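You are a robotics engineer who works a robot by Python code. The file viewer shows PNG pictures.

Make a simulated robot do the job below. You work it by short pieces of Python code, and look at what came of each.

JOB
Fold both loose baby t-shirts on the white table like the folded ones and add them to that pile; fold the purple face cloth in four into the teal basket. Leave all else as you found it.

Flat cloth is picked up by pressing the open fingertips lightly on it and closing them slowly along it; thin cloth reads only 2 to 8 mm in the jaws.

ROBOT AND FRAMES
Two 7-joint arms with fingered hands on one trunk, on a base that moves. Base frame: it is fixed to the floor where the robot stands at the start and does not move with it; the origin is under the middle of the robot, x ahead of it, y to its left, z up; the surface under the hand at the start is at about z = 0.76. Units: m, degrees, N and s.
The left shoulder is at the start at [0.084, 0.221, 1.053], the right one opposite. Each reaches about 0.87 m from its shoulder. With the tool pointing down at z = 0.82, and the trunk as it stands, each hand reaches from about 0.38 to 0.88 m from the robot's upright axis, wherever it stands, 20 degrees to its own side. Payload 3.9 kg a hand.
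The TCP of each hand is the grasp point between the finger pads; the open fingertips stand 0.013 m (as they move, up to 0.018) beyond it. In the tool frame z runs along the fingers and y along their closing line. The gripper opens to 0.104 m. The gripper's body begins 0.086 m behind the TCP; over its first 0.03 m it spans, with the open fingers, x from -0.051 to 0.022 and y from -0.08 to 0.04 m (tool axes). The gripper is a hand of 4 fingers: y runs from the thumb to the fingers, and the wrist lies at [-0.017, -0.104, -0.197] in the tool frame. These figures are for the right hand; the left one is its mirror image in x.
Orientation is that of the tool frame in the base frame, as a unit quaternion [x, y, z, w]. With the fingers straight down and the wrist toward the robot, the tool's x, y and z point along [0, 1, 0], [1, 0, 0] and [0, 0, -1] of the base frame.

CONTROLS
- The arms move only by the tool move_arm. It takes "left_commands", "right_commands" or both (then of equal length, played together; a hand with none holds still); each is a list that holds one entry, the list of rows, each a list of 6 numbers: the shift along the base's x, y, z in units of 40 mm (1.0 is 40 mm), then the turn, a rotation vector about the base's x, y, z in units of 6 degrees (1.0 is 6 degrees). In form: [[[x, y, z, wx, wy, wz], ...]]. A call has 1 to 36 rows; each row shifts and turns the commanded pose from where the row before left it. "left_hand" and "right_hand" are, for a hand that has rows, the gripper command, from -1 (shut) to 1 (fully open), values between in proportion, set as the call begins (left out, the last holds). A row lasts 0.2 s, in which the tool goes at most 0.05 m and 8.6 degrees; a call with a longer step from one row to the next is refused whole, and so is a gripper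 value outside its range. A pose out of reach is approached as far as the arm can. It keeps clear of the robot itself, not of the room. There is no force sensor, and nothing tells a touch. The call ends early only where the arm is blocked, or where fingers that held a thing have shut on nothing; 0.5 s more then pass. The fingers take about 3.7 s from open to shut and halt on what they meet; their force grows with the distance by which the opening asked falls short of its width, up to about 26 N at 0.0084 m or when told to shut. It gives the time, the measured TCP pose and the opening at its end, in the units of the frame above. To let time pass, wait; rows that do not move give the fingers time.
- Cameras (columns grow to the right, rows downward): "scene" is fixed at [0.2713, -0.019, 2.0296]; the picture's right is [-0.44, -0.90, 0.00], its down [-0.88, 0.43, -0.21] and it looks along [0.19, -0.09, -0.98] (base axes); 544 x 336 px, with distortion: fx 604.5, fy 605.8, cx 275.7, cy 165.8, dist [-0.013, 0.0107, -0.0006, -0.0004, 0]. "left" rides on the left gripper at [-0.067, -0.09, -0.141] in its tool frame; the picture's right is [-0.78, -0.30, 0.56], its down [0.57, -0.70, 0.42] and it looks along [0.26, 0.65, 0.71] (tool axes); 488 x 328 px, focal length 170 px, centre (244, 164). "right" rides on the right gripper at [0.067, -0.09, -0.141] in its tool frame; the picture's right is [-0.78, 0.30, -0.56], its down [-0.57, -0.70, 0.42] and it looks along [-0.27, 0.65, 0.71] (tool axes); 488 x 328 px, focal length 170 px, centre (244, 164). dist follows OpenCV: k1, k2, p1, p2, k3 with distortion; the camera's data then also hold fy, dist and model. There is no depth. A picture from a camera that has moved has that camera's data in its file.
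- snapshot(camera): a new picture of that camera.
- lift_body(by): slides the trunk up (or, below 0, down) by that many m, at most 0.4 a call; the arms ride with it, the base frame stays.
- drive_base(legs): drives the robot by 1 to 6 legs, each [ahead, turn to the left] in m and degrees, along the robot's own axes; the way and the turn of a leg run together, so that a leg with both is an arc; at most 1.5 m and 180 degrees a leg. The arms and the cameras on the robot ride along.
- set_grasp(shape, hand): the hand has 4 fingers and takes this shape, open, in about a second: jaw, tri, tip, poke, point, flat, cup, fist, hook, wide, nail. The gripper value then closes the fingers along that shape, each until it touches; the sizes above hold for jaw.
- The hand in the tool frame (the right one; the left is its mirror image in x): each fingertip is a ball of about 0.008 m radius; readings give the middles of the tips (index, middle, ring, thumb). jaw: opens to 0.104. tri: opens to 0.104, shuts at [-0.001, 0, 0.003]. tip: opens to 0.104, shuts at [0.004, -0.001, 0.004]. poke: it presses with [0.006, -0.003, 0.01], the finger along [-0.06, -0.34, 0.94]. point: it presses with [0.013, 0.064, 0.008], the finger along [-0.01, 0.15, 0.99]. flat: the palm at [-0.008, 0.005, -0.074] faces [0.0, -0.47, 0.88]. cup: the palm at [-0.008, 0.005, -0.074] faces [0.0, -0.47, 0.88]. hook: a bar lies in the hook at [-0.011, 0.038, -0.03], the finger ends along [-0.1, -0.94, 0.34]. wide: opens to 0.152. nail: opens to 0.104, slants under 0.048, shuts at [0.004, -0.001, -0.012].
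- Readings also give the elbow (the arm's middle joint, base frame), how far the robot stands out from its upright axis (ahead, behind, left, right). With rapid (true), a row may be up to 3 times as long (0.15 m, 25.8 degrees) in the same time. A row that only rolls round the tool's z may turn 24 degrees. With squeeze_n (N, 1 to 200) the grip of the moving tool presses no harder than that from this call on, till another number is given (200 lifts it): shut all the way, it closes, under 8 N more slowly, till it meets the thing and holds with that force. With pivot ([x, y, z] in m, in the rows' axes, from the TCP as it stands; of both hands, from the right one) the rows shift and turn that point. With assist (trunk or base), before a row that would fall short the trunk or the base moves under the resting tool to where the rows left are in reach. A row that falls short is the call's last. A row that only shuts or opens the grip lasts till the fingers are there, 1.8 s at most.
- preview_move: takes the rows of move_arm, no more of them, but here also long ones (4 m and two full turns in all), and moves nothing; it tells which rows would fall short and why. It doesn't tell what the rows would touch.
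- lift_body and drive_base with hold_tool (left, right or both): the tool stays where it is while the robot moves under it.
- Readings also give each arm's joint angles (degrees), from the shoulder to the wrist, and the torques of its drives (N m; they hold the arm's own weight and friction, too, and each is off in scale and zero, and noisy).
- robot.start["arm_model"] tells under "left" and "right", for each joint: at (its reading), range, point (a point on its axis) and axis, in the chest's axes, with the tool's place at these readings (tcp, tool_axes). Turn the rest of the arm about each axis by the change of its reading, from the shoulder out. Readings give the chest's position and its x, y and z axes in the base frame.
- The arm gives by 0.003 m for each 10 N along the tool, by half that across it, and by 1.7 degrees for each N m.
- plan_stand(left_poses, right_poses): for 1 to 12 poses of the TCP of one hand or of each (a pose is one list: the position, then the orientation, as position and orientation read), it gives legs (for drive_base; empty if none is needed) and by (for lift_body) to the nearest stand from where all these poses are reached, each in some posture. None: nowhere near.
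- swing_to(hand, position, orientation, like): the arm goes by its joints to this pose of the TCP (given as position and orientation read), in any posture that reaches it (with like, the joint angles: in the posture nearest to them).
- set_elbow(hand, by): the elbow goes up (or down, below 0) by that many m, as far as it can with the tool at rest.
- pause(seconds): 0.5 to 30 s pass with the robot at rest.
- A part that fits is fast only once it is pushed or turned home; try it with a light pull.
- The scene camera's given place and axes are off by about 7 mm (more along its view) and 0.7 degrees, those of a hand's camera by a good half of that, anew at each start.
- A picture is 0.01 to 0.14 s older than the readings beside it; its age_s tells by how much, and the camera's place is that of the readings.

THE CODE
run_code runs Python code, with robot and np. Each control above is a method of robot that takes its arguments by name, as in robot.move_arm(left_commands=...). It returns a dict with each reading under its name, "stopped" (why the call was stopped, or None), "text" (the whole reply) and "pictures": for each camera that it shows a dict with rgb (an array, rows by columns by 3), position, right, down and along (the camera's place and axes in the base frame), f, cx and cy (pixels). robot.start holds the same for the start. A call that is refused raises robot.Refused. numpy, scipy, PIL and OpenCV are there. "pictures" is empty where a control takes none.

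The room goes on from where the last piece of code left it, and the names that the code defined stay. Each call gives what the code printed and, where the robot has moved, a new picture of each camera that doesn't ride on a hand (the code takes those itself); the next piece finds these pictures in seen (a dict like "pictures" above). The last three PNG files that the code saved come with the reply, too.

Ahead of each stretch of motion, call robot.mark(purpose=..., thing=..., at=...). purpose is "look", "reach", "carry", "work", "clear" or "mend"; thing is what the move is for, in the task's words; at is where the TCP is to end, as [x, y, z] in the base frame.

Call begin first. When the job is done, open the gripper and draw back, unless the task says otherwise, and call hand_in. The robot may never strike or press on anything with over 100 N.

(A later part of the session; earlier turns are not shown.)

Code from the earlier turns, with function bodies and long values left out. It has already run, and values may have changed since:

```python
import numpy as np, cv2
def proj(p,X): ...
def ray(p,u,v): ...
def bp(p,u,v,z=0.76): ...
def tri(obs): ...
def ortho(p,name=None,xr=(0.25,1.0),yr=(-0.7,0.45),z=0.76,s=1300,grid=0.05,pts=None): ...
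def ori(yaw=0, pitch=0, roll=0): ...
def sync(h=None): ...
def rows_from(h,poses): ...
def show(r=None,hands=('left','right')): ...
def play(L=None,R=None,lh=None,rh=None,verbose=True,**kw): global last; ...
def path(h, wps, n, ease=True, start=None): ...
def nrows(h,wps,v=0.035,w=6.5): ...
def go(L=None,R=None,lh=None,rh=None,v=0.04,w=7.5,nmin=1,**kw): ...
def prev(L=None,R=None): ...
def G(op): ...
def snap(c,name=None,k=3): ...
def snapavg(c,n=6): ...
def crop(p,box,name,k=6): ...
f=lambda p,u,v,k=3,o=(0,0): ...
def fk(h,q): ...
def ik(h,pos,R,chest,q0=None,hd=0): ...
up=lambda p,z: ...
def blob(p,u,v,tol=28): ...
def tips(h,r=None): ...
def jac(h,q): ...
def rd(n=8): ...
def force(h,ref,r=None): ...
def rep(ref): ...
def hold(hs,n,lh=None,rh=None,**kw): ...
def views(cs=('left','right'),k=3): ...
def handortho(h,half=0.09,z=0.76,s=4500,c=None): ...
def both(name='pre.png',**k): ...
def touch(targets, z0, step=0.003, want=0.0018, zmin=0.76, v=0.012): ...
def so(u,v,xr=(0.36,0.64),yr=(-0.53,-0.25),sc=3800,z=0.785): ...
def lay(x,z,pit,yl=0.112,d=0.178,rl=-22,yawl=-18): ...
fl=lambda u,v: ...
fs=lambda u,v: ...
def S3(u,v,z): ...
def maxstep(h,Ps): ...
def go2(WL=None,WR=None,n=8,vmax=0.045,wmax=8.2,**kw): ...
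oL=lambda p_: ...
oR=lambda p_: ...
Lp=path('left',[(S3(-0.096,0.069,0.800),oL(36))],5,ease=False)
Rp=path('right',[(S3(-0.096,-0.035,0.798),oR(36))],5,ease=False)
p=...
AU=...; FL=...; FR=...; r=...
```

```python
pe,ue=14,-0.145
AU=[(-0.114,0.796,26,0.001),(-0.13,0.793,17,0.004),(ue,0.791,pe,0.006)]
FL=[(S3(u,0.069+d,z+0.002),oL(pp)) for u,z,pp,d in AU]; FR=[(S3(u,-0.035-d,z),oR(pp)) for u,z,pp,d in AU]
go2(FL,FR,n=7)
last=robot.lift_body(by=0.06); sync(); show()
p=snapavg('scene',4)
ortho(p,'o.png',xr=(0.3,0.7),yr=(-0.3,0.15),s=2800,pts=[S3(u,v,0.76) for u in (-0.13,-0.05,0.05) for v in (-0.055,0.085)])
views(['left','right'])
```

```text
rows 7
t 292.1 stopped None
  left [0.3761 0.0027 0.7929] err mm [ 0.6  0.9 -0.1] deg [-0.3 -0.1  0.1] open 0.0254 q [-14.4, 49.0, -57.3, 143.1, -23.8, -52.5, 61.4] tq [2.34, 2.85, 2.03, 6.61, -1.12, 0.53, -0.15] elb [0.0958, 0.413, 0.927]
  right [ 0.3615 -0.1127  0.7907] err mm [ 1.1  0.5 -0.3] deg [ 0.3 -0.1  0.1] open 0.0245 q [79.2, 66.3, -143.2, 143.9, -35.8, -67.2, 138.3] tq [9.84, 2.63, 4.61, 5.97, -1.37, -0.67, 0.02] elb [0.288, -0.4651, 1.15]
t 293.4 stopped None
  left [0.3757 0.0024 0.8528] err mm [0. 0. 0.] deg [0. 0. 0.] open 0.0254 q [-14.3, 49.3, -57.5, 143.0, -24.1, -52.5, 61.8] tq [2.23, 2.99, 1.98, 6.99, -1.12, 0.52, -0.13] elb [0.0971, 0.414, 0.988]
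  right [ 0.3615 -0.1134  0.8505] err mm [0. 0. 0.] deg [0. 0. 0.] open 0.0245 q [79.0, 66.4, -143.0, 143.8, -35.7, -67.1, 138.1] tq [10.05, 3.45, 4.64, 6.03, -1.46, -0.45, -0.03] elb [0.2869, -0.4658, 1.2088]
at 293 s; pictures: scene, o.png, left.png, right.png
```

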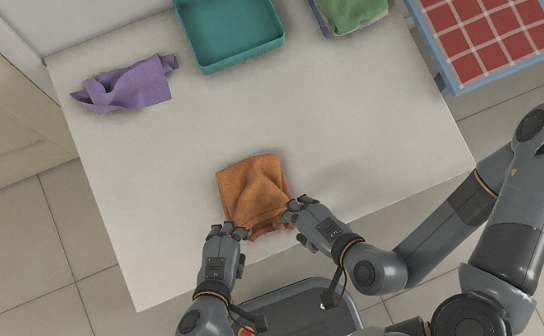

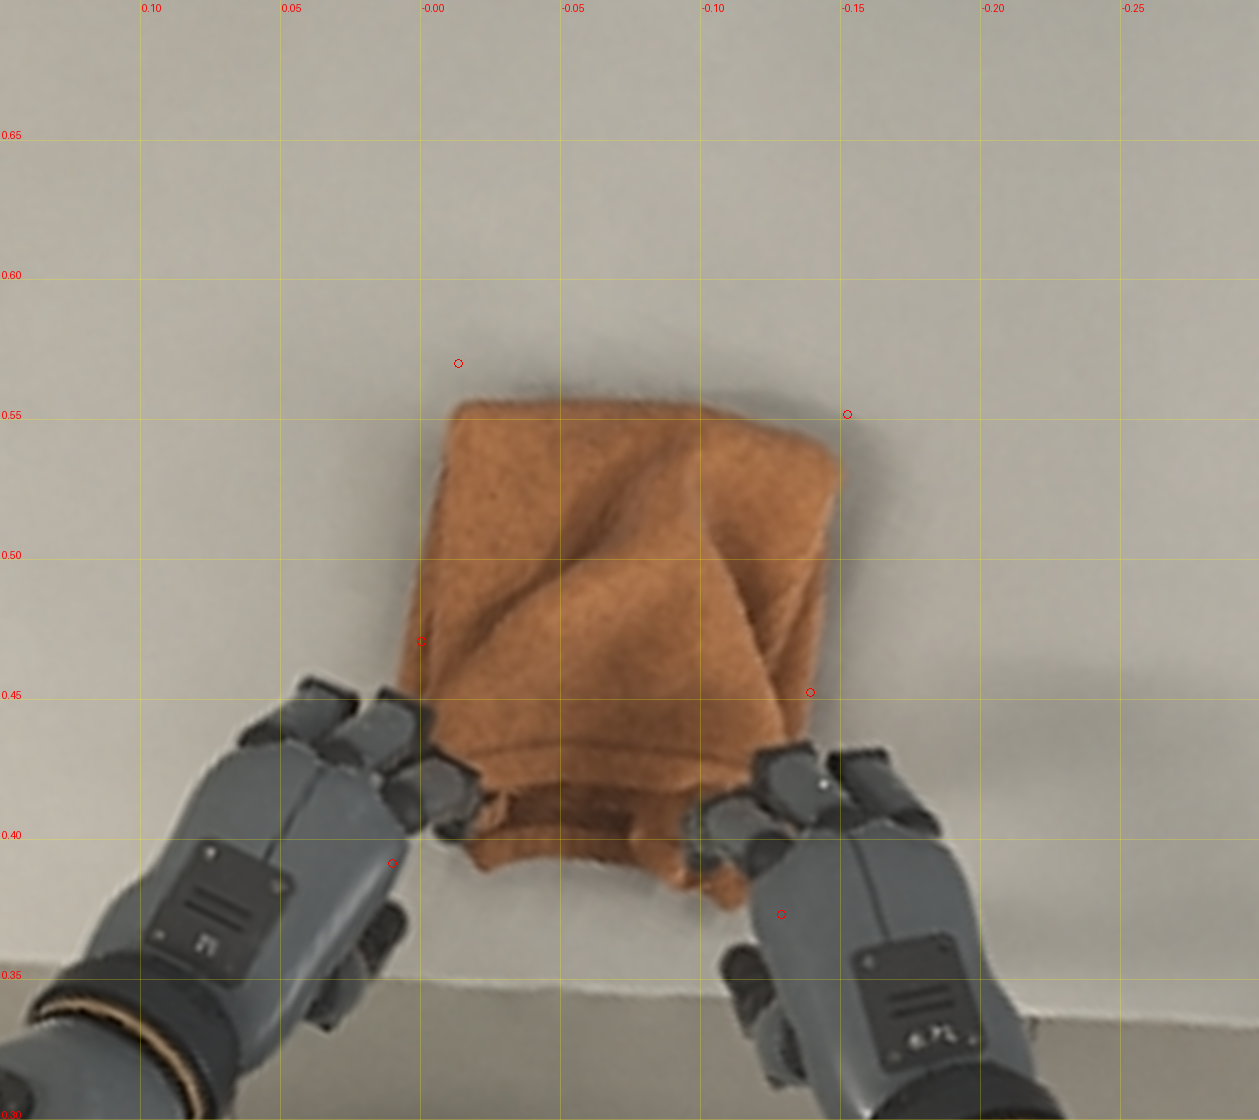

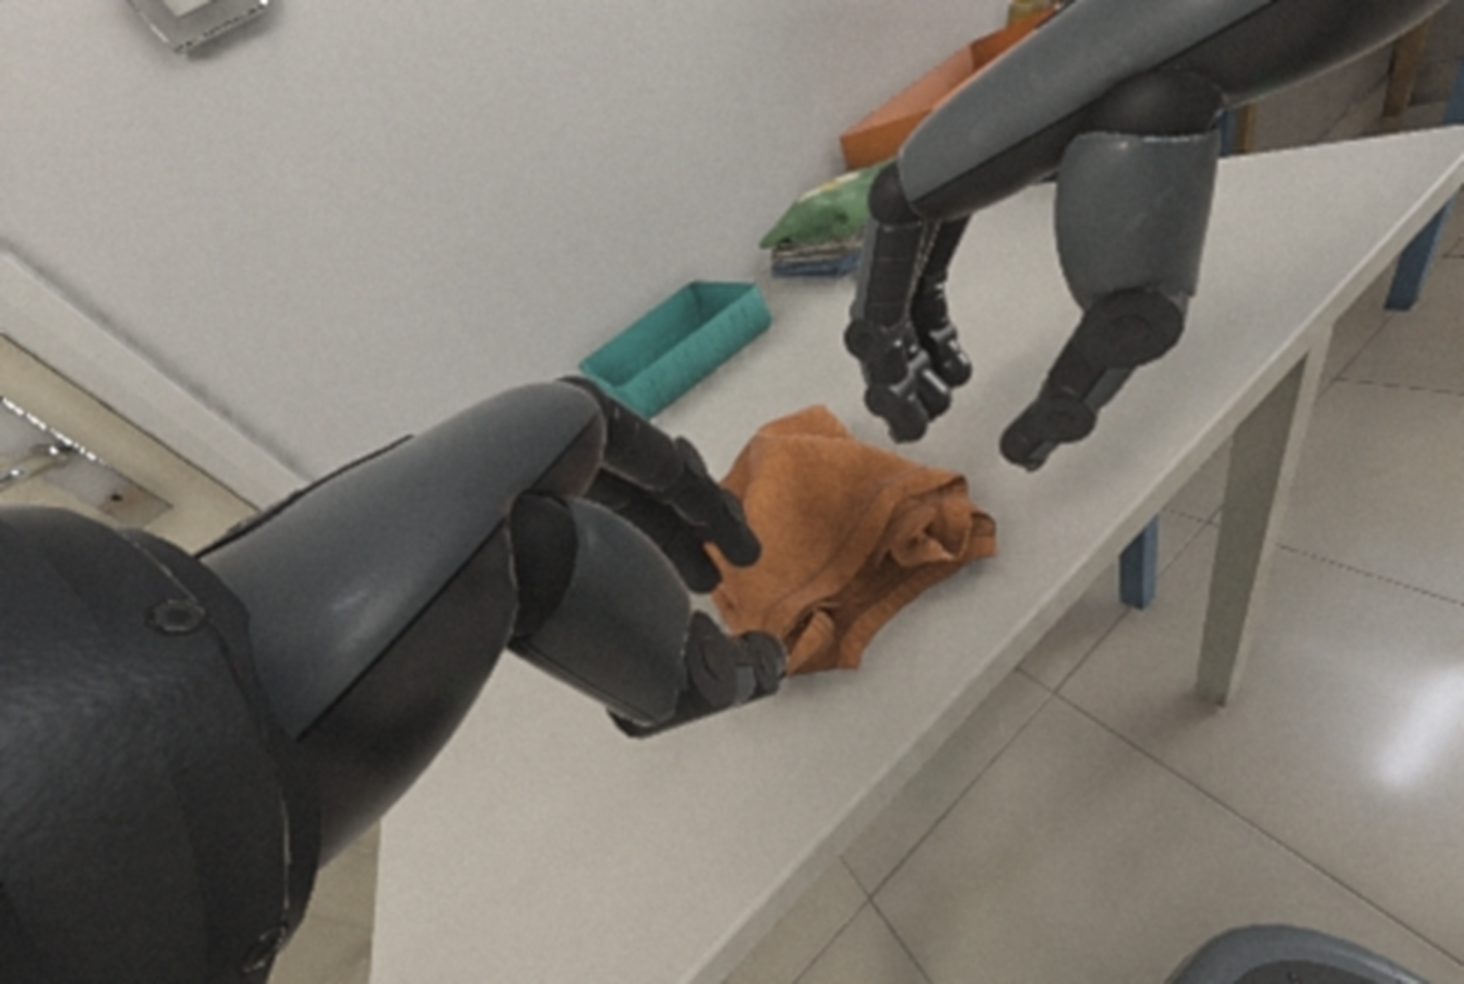

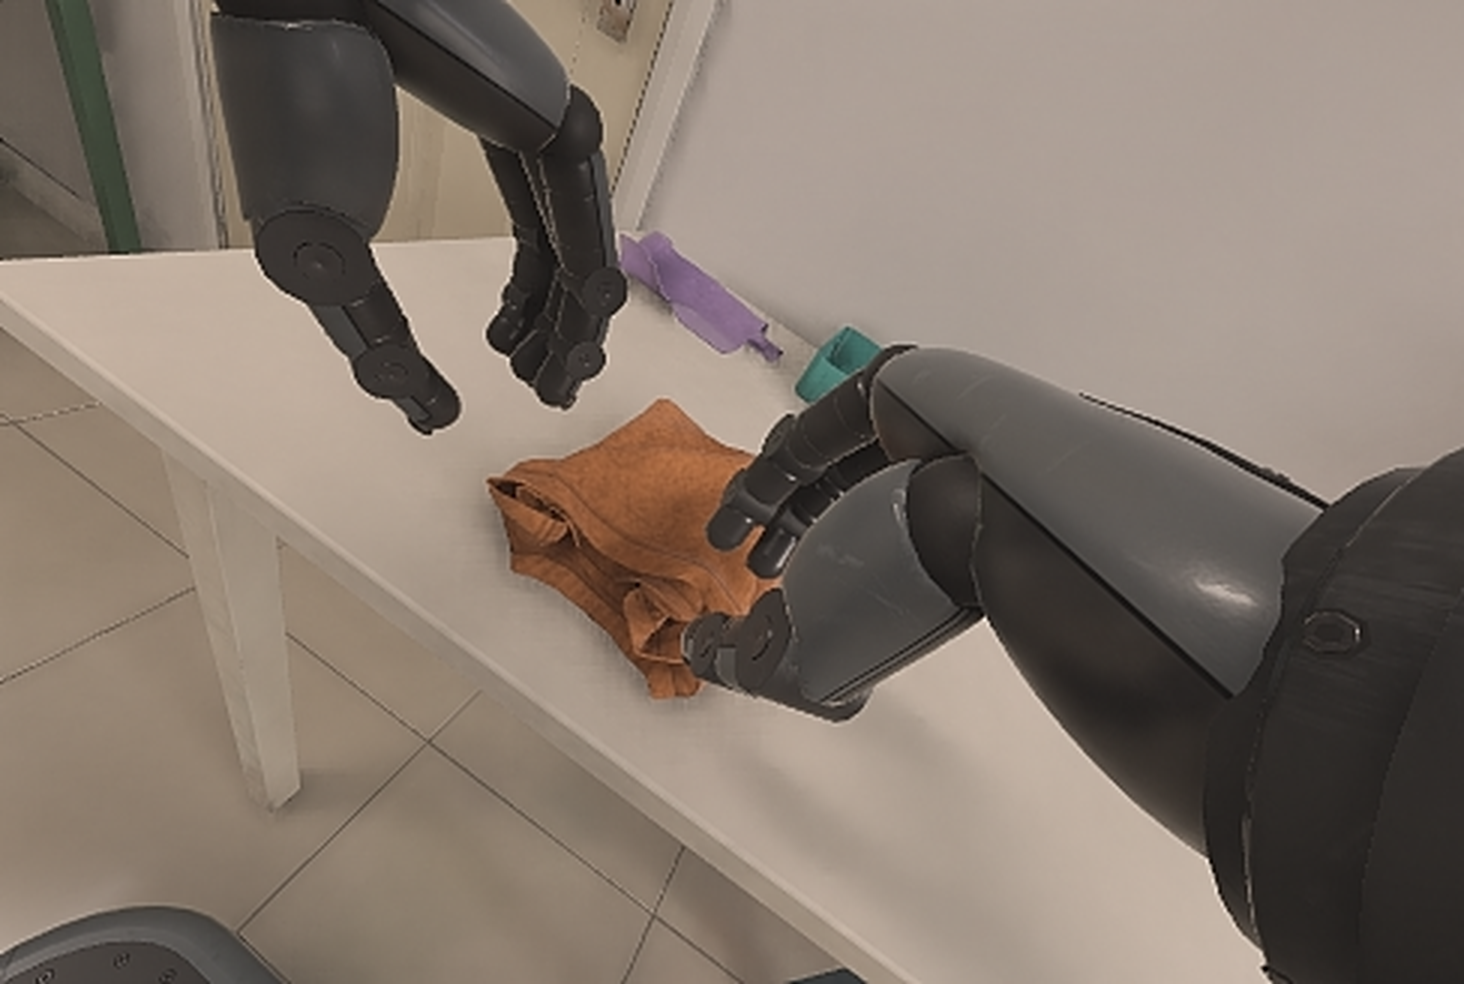

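```python
WL=[(np.array([0.45,0.08,0.88]),ori(-35,14,-6)),(np.array([0.56,0.115,0.895]),ori(-46,12,-2)),(np.array([0.68,0.10,0.885]),ori(-52,10,0))]
WR=[(np.array([0.395,-0.115,0.865]),ori(10,12,9)),(np.array([0.46,-0.10,0.862]),ori(2,5,4)),(np.array([0.527,-0.08,0.83]),ori(-6,-3,0))]
r=prev(L=WL,R=WR)
if 'every row is in reach' in r['text']:
    robot.mark(purpose='reach',thing='orange baby t-shirt',at=[0.532,-0.078,0.77])
    go2(WL,WR,n=10,rh=G(0.036),lh=G(0.03))
    pr=snapavg('right',6); pl=snapavg('left',6)
    ortho(pr,'or.png',xr=(0.42,0.62),yr=(-0.18,0.04),z=0.772,s=4500,pts=tips('right'))
    views(['left','right'])
    print(tips('right'))
```

```text
right hand would fall short: row 1 (row 1: joint 3, 4 at its end (1 is at the shoulder); short by 0.012 m and 1.0 degrees; another posture of the arm reaches the last pose; with assist the robot looks for a place from which the rows are in reach)
left fingertips at the last pose, as now bent (base frame): [[0.685, 0.079, 0.885], [0.701, 0.09, 0.885], [0.717, 0.103, 0.888], [0.668, 0.116, 0.879]]
right fingertips at the last pose, as now bent (base frame): [[0.548, -0.073, 0.825], [0.545, -0.093, 0.826], [0.545, -0.113, 0.829], [0.506, -0.078, 0.828]]
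at 293 s; pictures: scene
```

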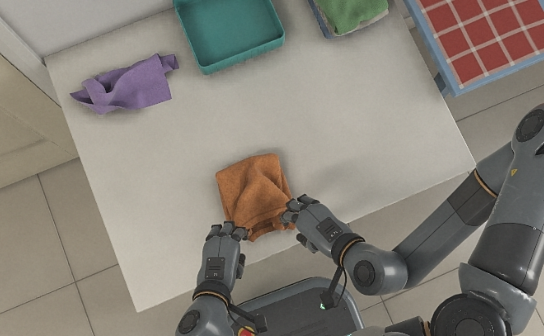

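```python
WR=[(np.array([0.415,-0.112,0.85]),ori(11,12,9)),(np.array([0.475,-0.097,0.845]),ori(4,5,4)),(np.array([0.527,-0.08,0.83]),ori(-6,-3,0))]
r=prev(L=WL,R=WR)
if 'every row is in reach' in r['text']:
    robot.mark(purpose='reach',thing='orange baby t-shirt',at=[0.532,-0.078,0.77])
    go2(WL,WR,n=10,rh=G(0.036),lh=G(0.03))
    pr=snapavg('right',6); pl=snapavg('left',6)
    ortho(pr,'or.png',xr=(0.42,0.62),yr=(-0.18,0.04),z=0.772,s=4500,pts=tips('right'))
    views(['left','right'])
    print(tips('right'))
```

```text
every row is in reach
left fingertips at the last pose, as now bent (base frame): [[0.685, 0.079, 0.885], [0.701, 0.09, 0.885], [0.717, 0.103, 0.888], [0.668, 0.116, 0.879]]
right fingertips at the last pose, as now bent (base frame): [[0.548, -0.073, 0.825], [0.545, -0.093, 0.826], [0.545, -0.113, 0.829], [0.506, -0.078, 0.828]]
rows 10
t 297.4 stopped None
  left [0.681  0.099  0.8847] err mm [ 1.  -1.  -0.3] deg [ 0.4  0.2 -0.2] open 0.0301 q [81.6, 68.9, -112.8, 90.6, -13.3, 11.7, 103.6] tq [15.3, 6.38, 7.82, -2.23, 0.47, -0.3, -0.09] elb [0.3671, 0.395, 1.2308]
  right [ 0.5274 -0.0799  0.8296] err mm [ 0.4  0.1 -0.4] deg [ 0.  -0.1 -0. ] open 0.0362 q [86.9, 46.4, -115.1, 121.5, 32.3, -63.4, 119.3] tq [15.73, 3.67, 10.42, 0.64, -1.47, -0.28, 0.02] elb [0.3661, -0.3759, 1.2191]
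[[ 0.55376868 -0.0745261   0.82428646]
 [ 0.55138559 -0.0932797   0.82410408]
 [ 0.55060459 -0.11451516  0.82883329]
 [ 0.50046264 -0.07757109  0.82767521]]
at 297 s; pictures: scene, or.png, left.png, right.png
```

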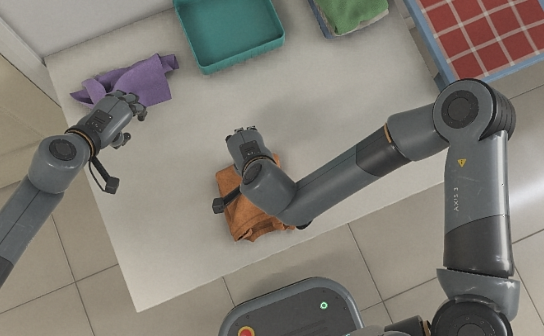

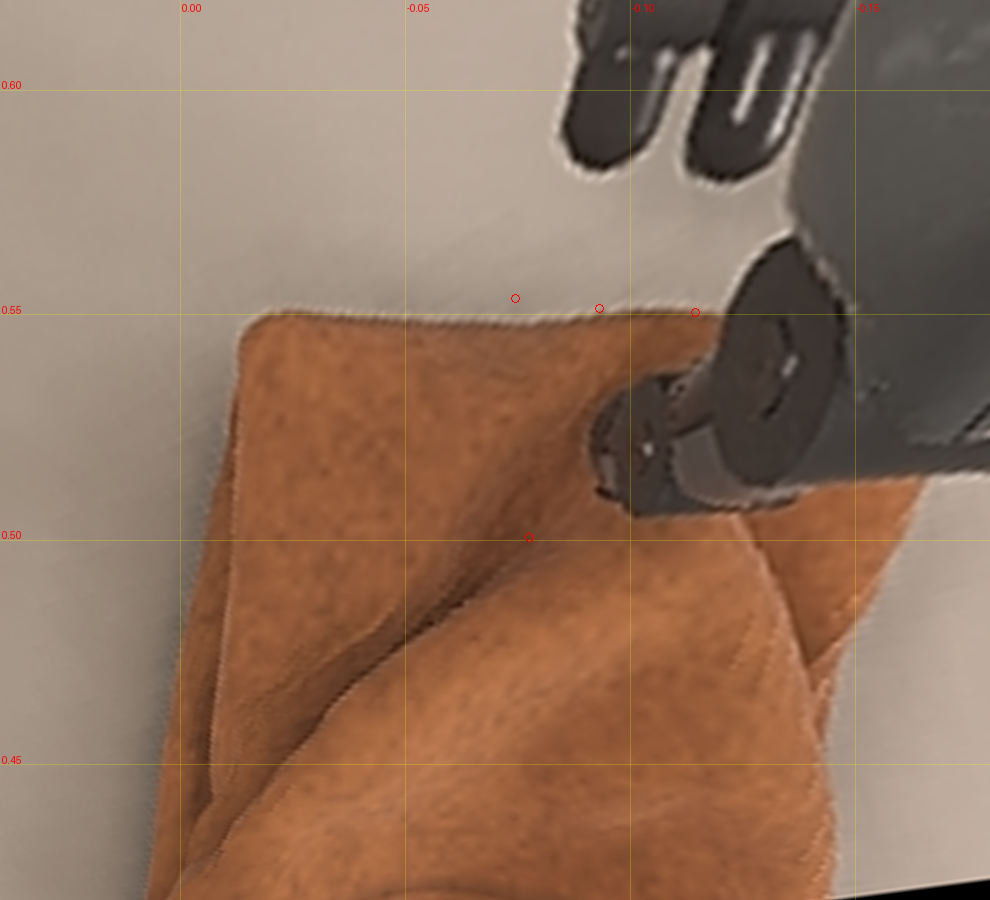

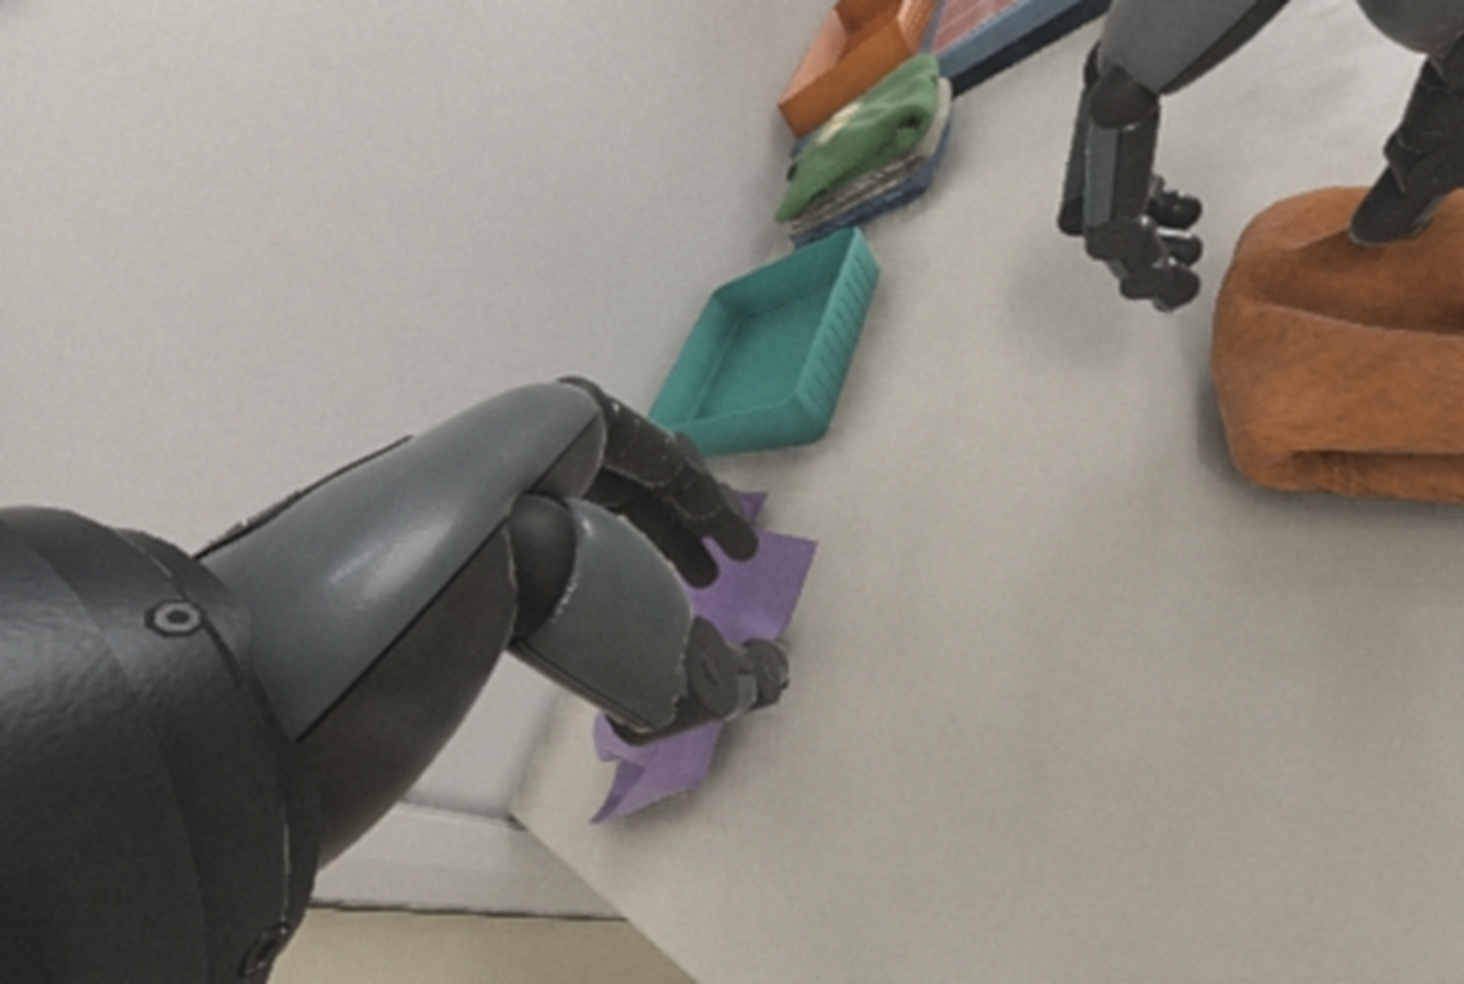

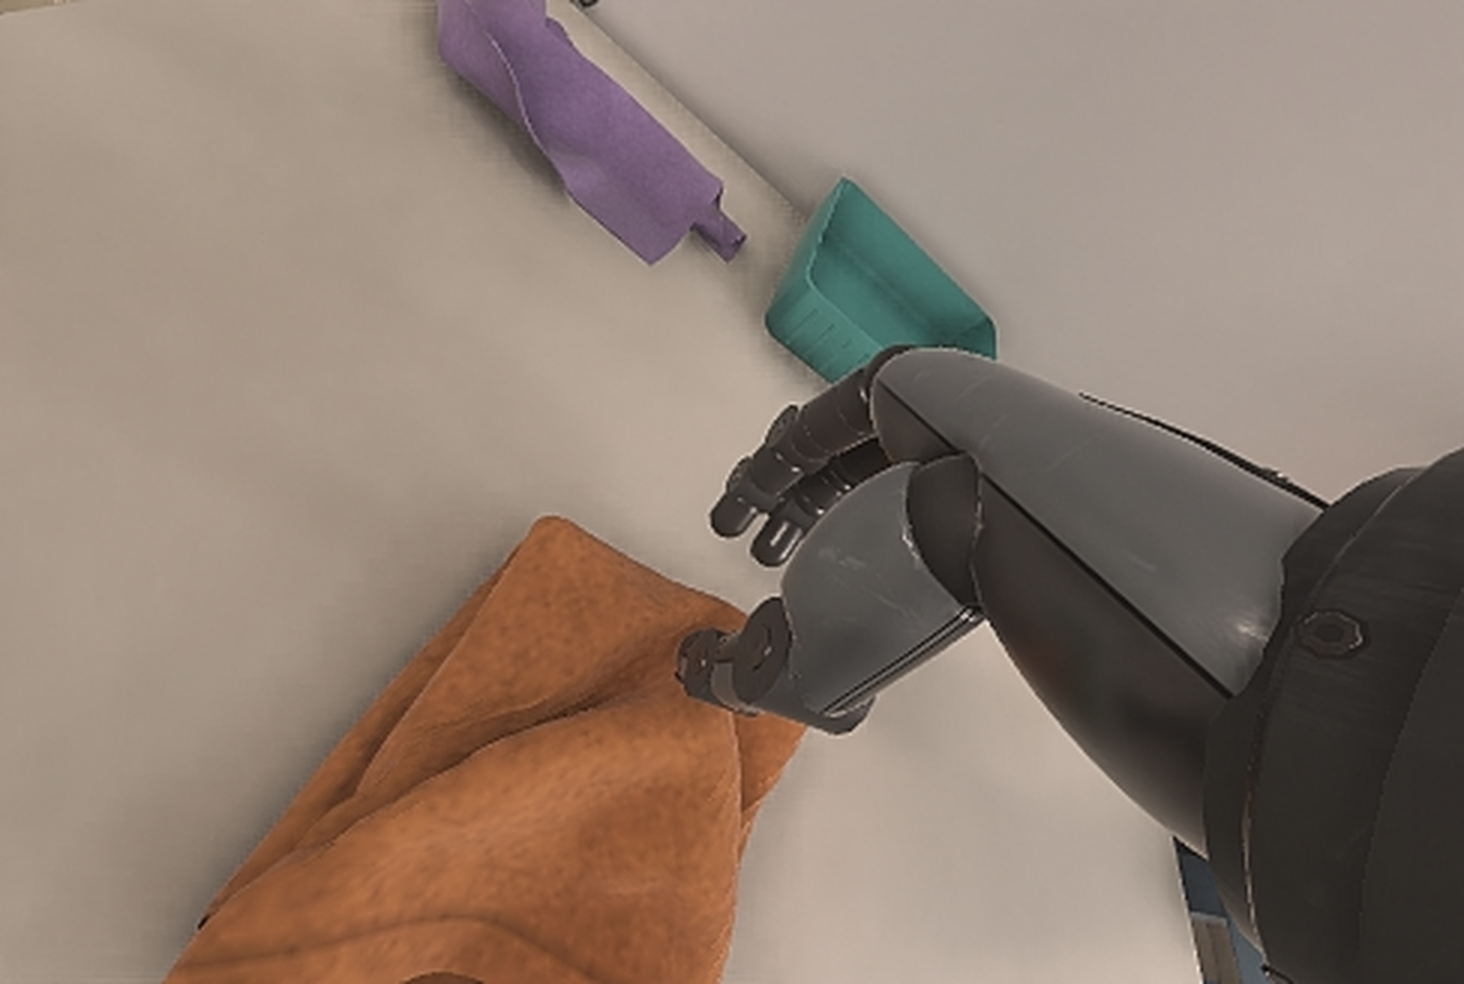

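```python
o=ori(-5,-5,0)
go2(None,[(np.array([0.533,-0.078,0.80]),o),(np.array([0.534,-0.078,0.781]),o),(np.array([0.534,-0.078,0.771]),o)],n=6)
hold('r',1,None,-1)
views(['left','right'])
```

```text
rows 6
t 299.0 stopped None
  right [ 0.5344 -0.0775  0.7732] err mm [0.4 0.5 2.2] deg [-0.3  0.1  0.1] open 0.0367 q [80.5, 41.1, -115.7, 112.0, 29.9, -59.2, 117.7] tq [14.29, 3.78, 8.3, 1.2, -0.68, 0.02, -0.04] elb [0.371, -0.3618, 1.1789]
t 301.3 stopped None
  right [ 0.5339 -0.077   0.7736] err mm [-0.1  1.   2.6] deg [-0.1  0.1 -0. ] open 0.0 q [80.5, 41.2, -115.7, 112.1, 30.0, -59.2, 117.6] tq [13.81, 3.6, 7.83, -0.04, -0.84, -0.4, 0.0] elb [0.371, -0.3618, 1.1789]
at 302 s; pictures: scene, left.png, right.png
```

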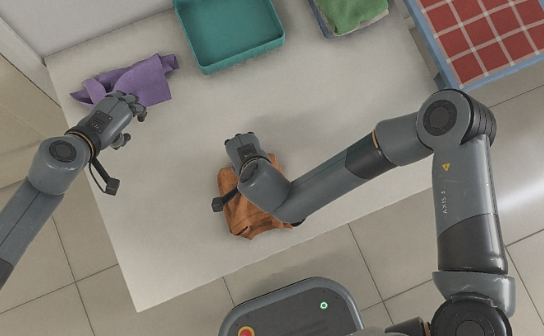

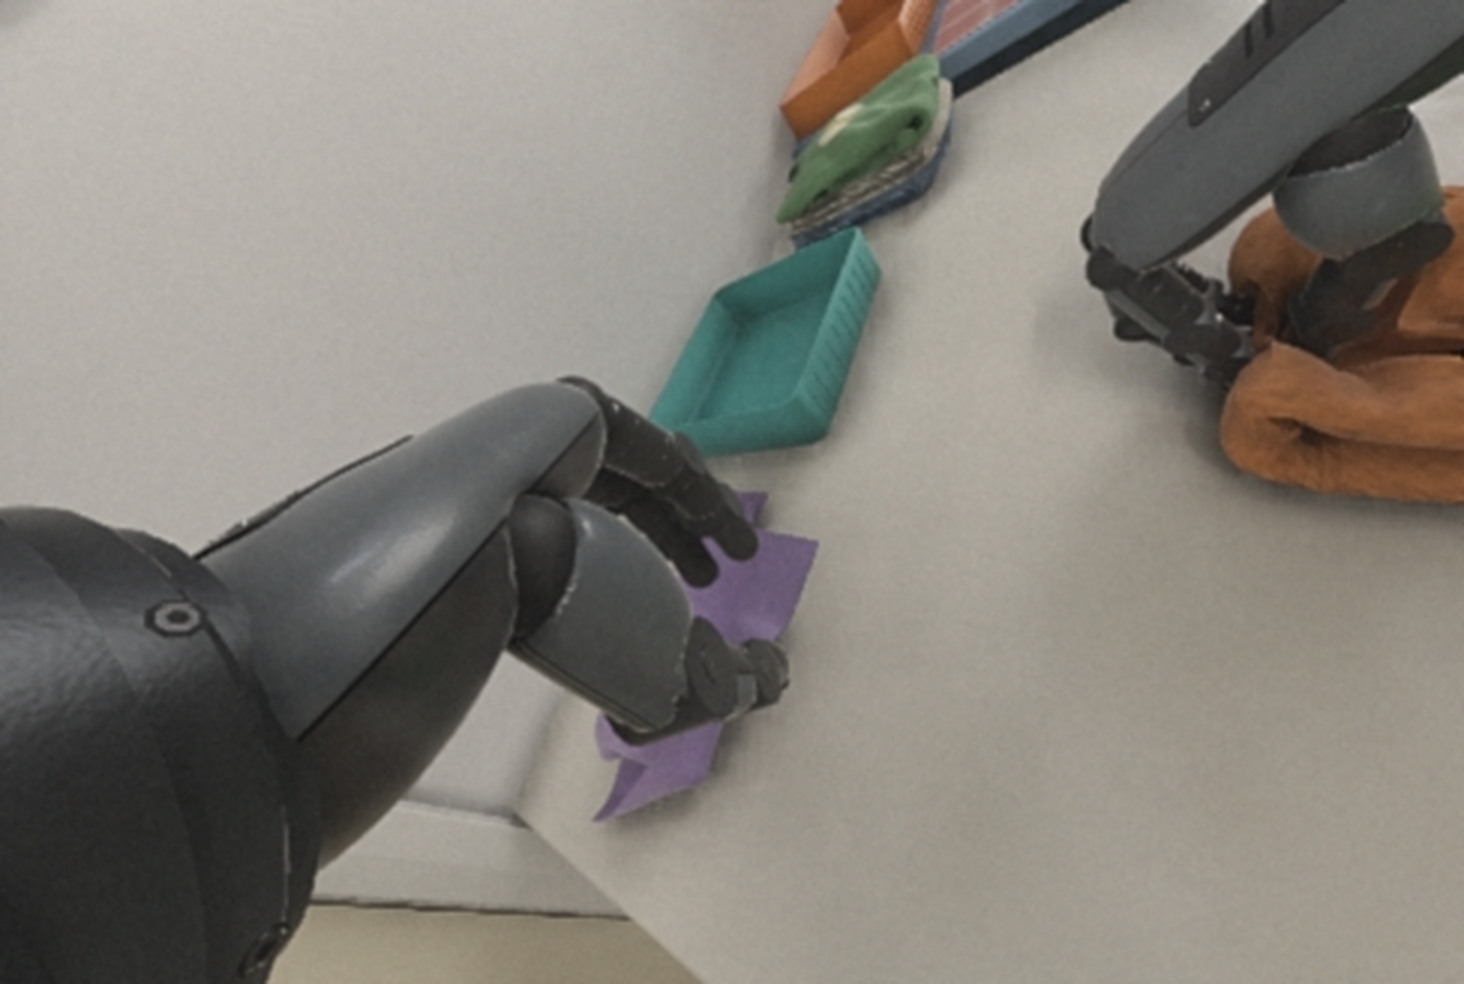

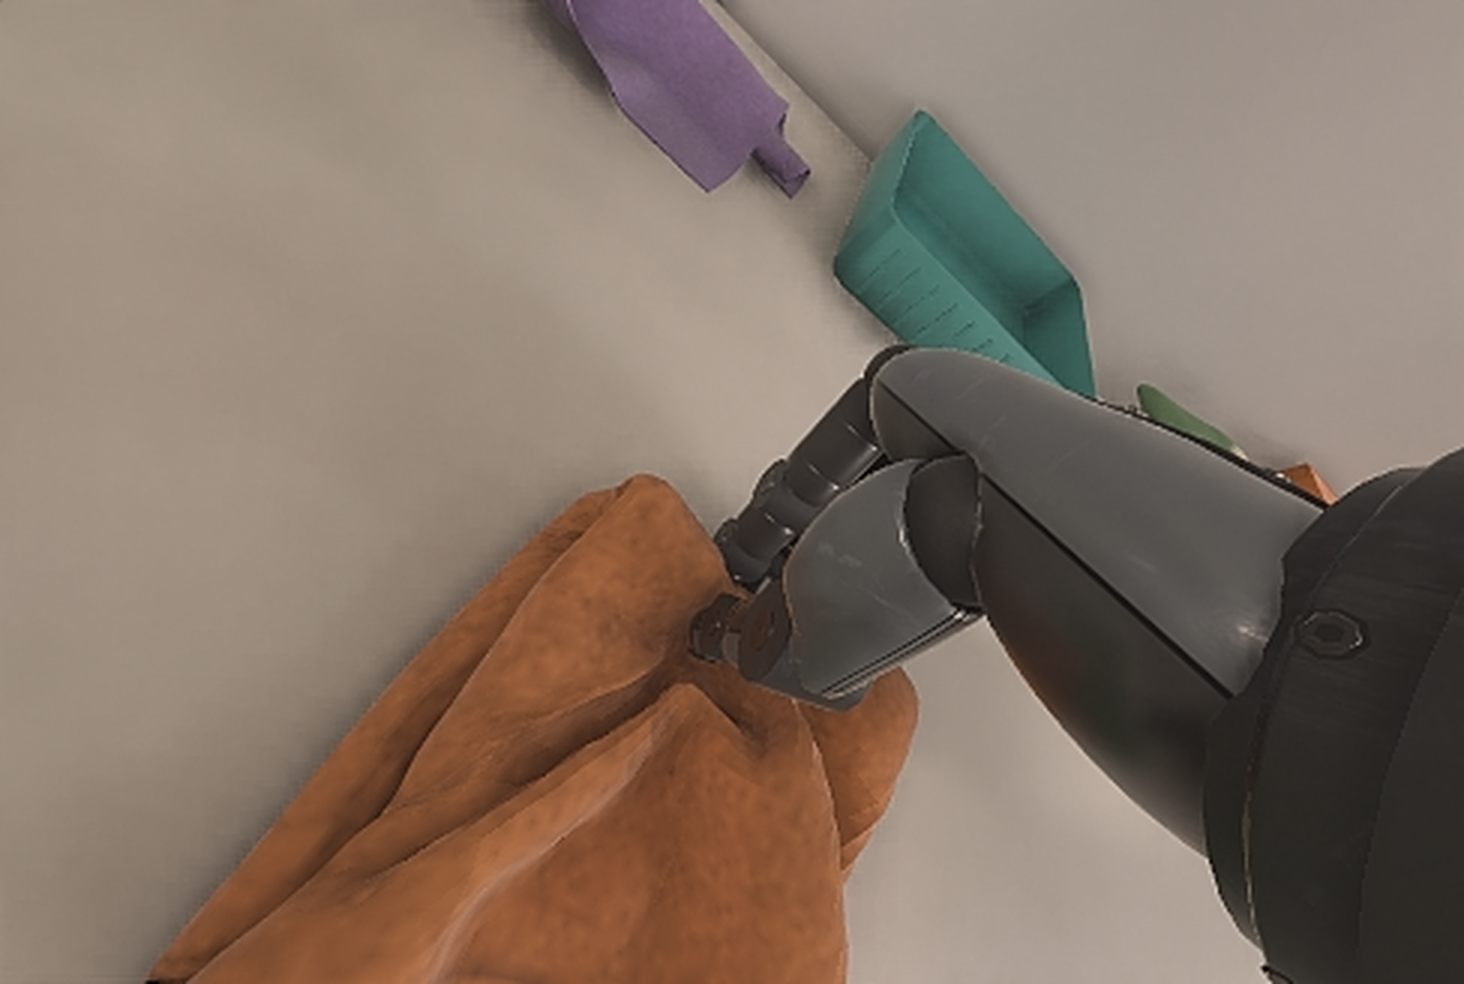

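```python
print(tips('right'),last['right_opening'])
robot.mark(purpose='carry',thing='orange baby t-shirt',at=[0.715,-0.434,0.85])
go2(None,[(np.array([0.533,-0.078,0.795]),ori(-5,-3)),(np.array([0.522,-0.079,0.85]),ori(-5,2))],n=6)
print(tips('right'),last['right_opening'])
views(['left','right'])
```

```text
[[ 0.53255056 -0.06976167  0.77054621]
 [ 0.53373549 -0.0881365   0.77034251]
 [ 0.53240139 -0.10628489  0.77217183]
 [ 0.51623655 -0.07695441  0.77326788]] 0.0
rows 6
t 304.1 stopped None
  right [ 0.5221 -0.079   0.8504] err mm [0.1 0.  0.4] deg [-0.1 -0.1 -0. ] open 0.0 q [86.8, 48.2, -114.9, 125.8, 26.3, -68.2, 121.3] tq [15.32, 3.5, 10.84, 0.78, -1.47, -0.28, -0.01] elb [0.361, -0.3832, 1.2221]
[[ 0.52200965 -0.07216945  0.8473643 ]
 [ 0.52293134 -0.09082378  0.84597993]
 [ 0.52077705 -0.10829845  0.84908074]
 [ 0.50503873 -0.07810529  0.84666871]] 0.0
at 305 s; pictures: scene, left.png, right.png
```

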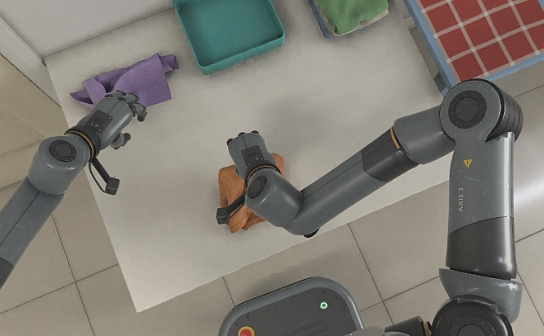

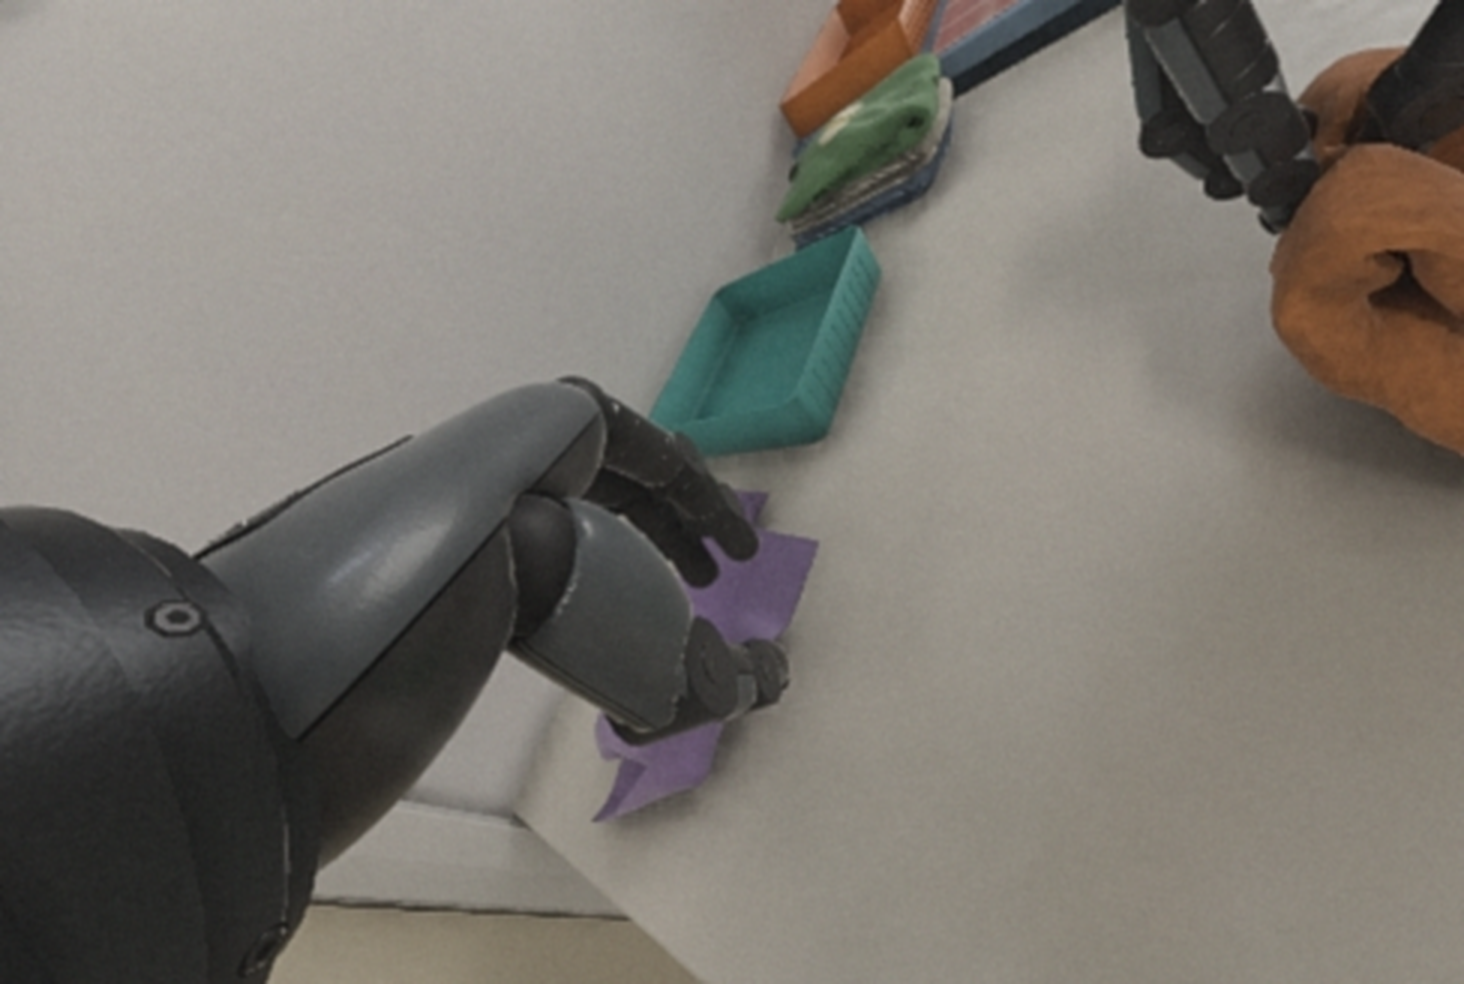

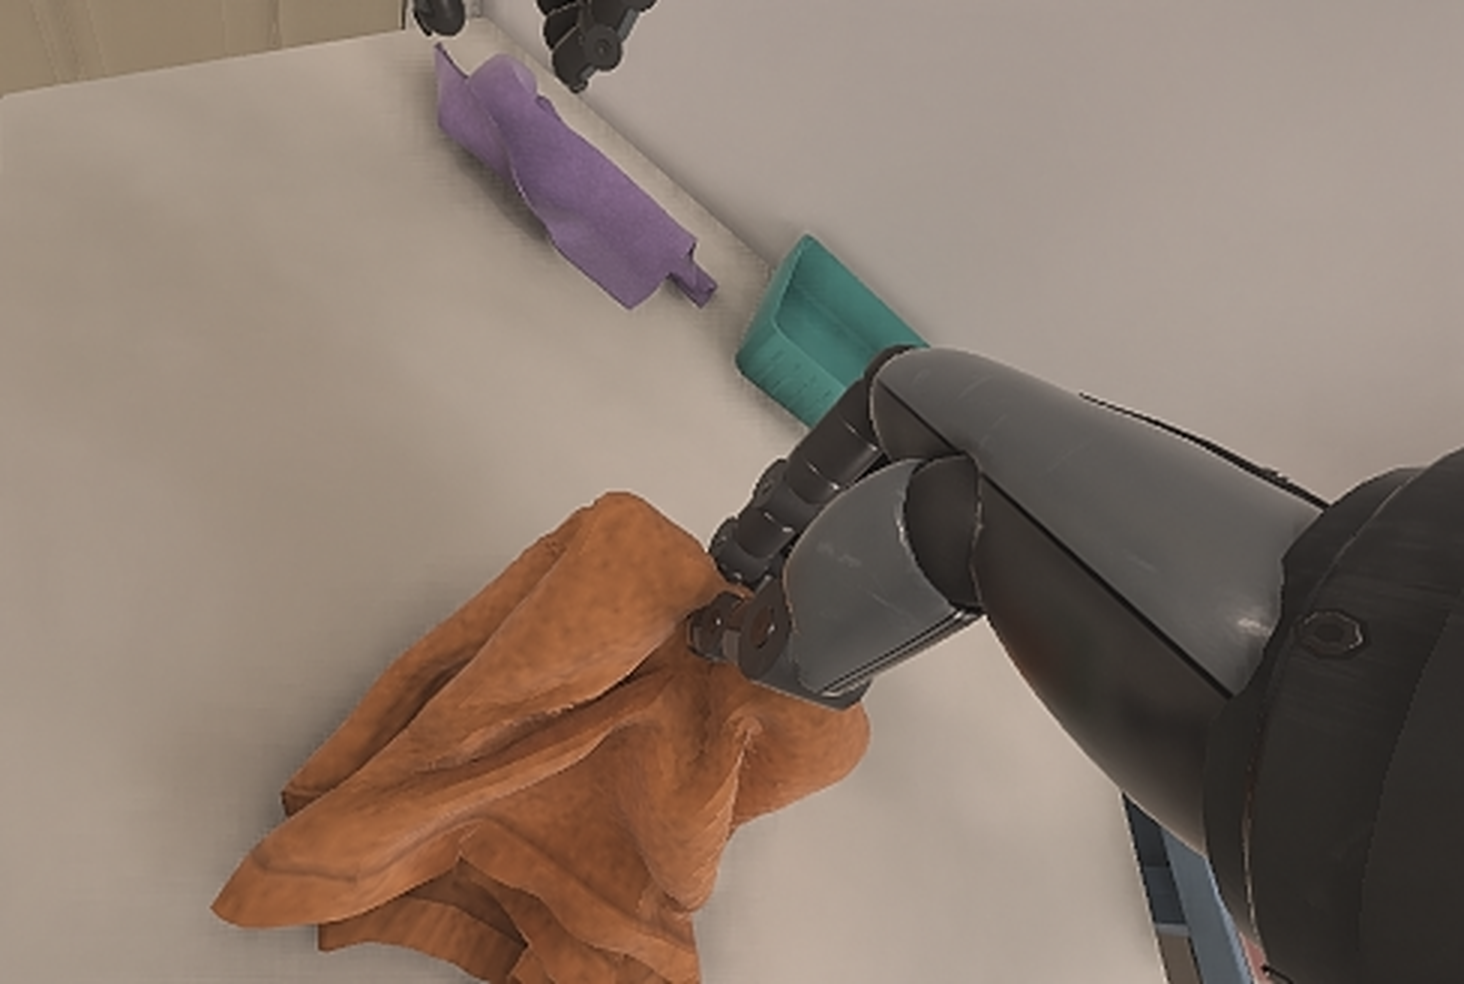

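```python
W=[(np.array([0.512,-0.085,0.92]),ori(-5,6)),(np.array([0.55,-0.15,0.995]),ori(-4,14)),(np.array([0.68,-0.33,1.02]),ori(-3,30))]
W2=[(np.array([0.80,-0.42,1.025]),ori(-2,48)),(np.array([0.872,-0.438,1.015]),ori(-2,58))]
r=prev(R=W+W2)
if 'every row is in reach' in r['text']:
    go2(None,W,n=14,vmax=0.04)
    views(['left','right'])
    p=snapavg('scene',4)
    crop(p,(230,0,450,170),'s.png',6)
```

```text
every row is in reach
right fingertips at the last pose, as now bent (base frame): [[0.875, -0.431, 1.014], [0.875, -0.449, 1.014], [0.872, -0.467, 1.016], [0.865, -0.438, 0.999]]
rows 18
t 308.9 stopped None
  right [ 0.6794 -0.3301  1.0201] err mm [-0.6 -0.1  0.1] deg [-0.1  0.1 -0.2] open 0.0 q [87.9, 87.3, -112.2, 113.6, -4.5, -34.1, 115.9] tq [14.12, 3.65, 13.09, -1.25, -0.65, -0.63, 0.06] elb [0.2141, -0.497, 1.2739]
at 310 s; pictures: scene, left.png, right.png, s.png
```

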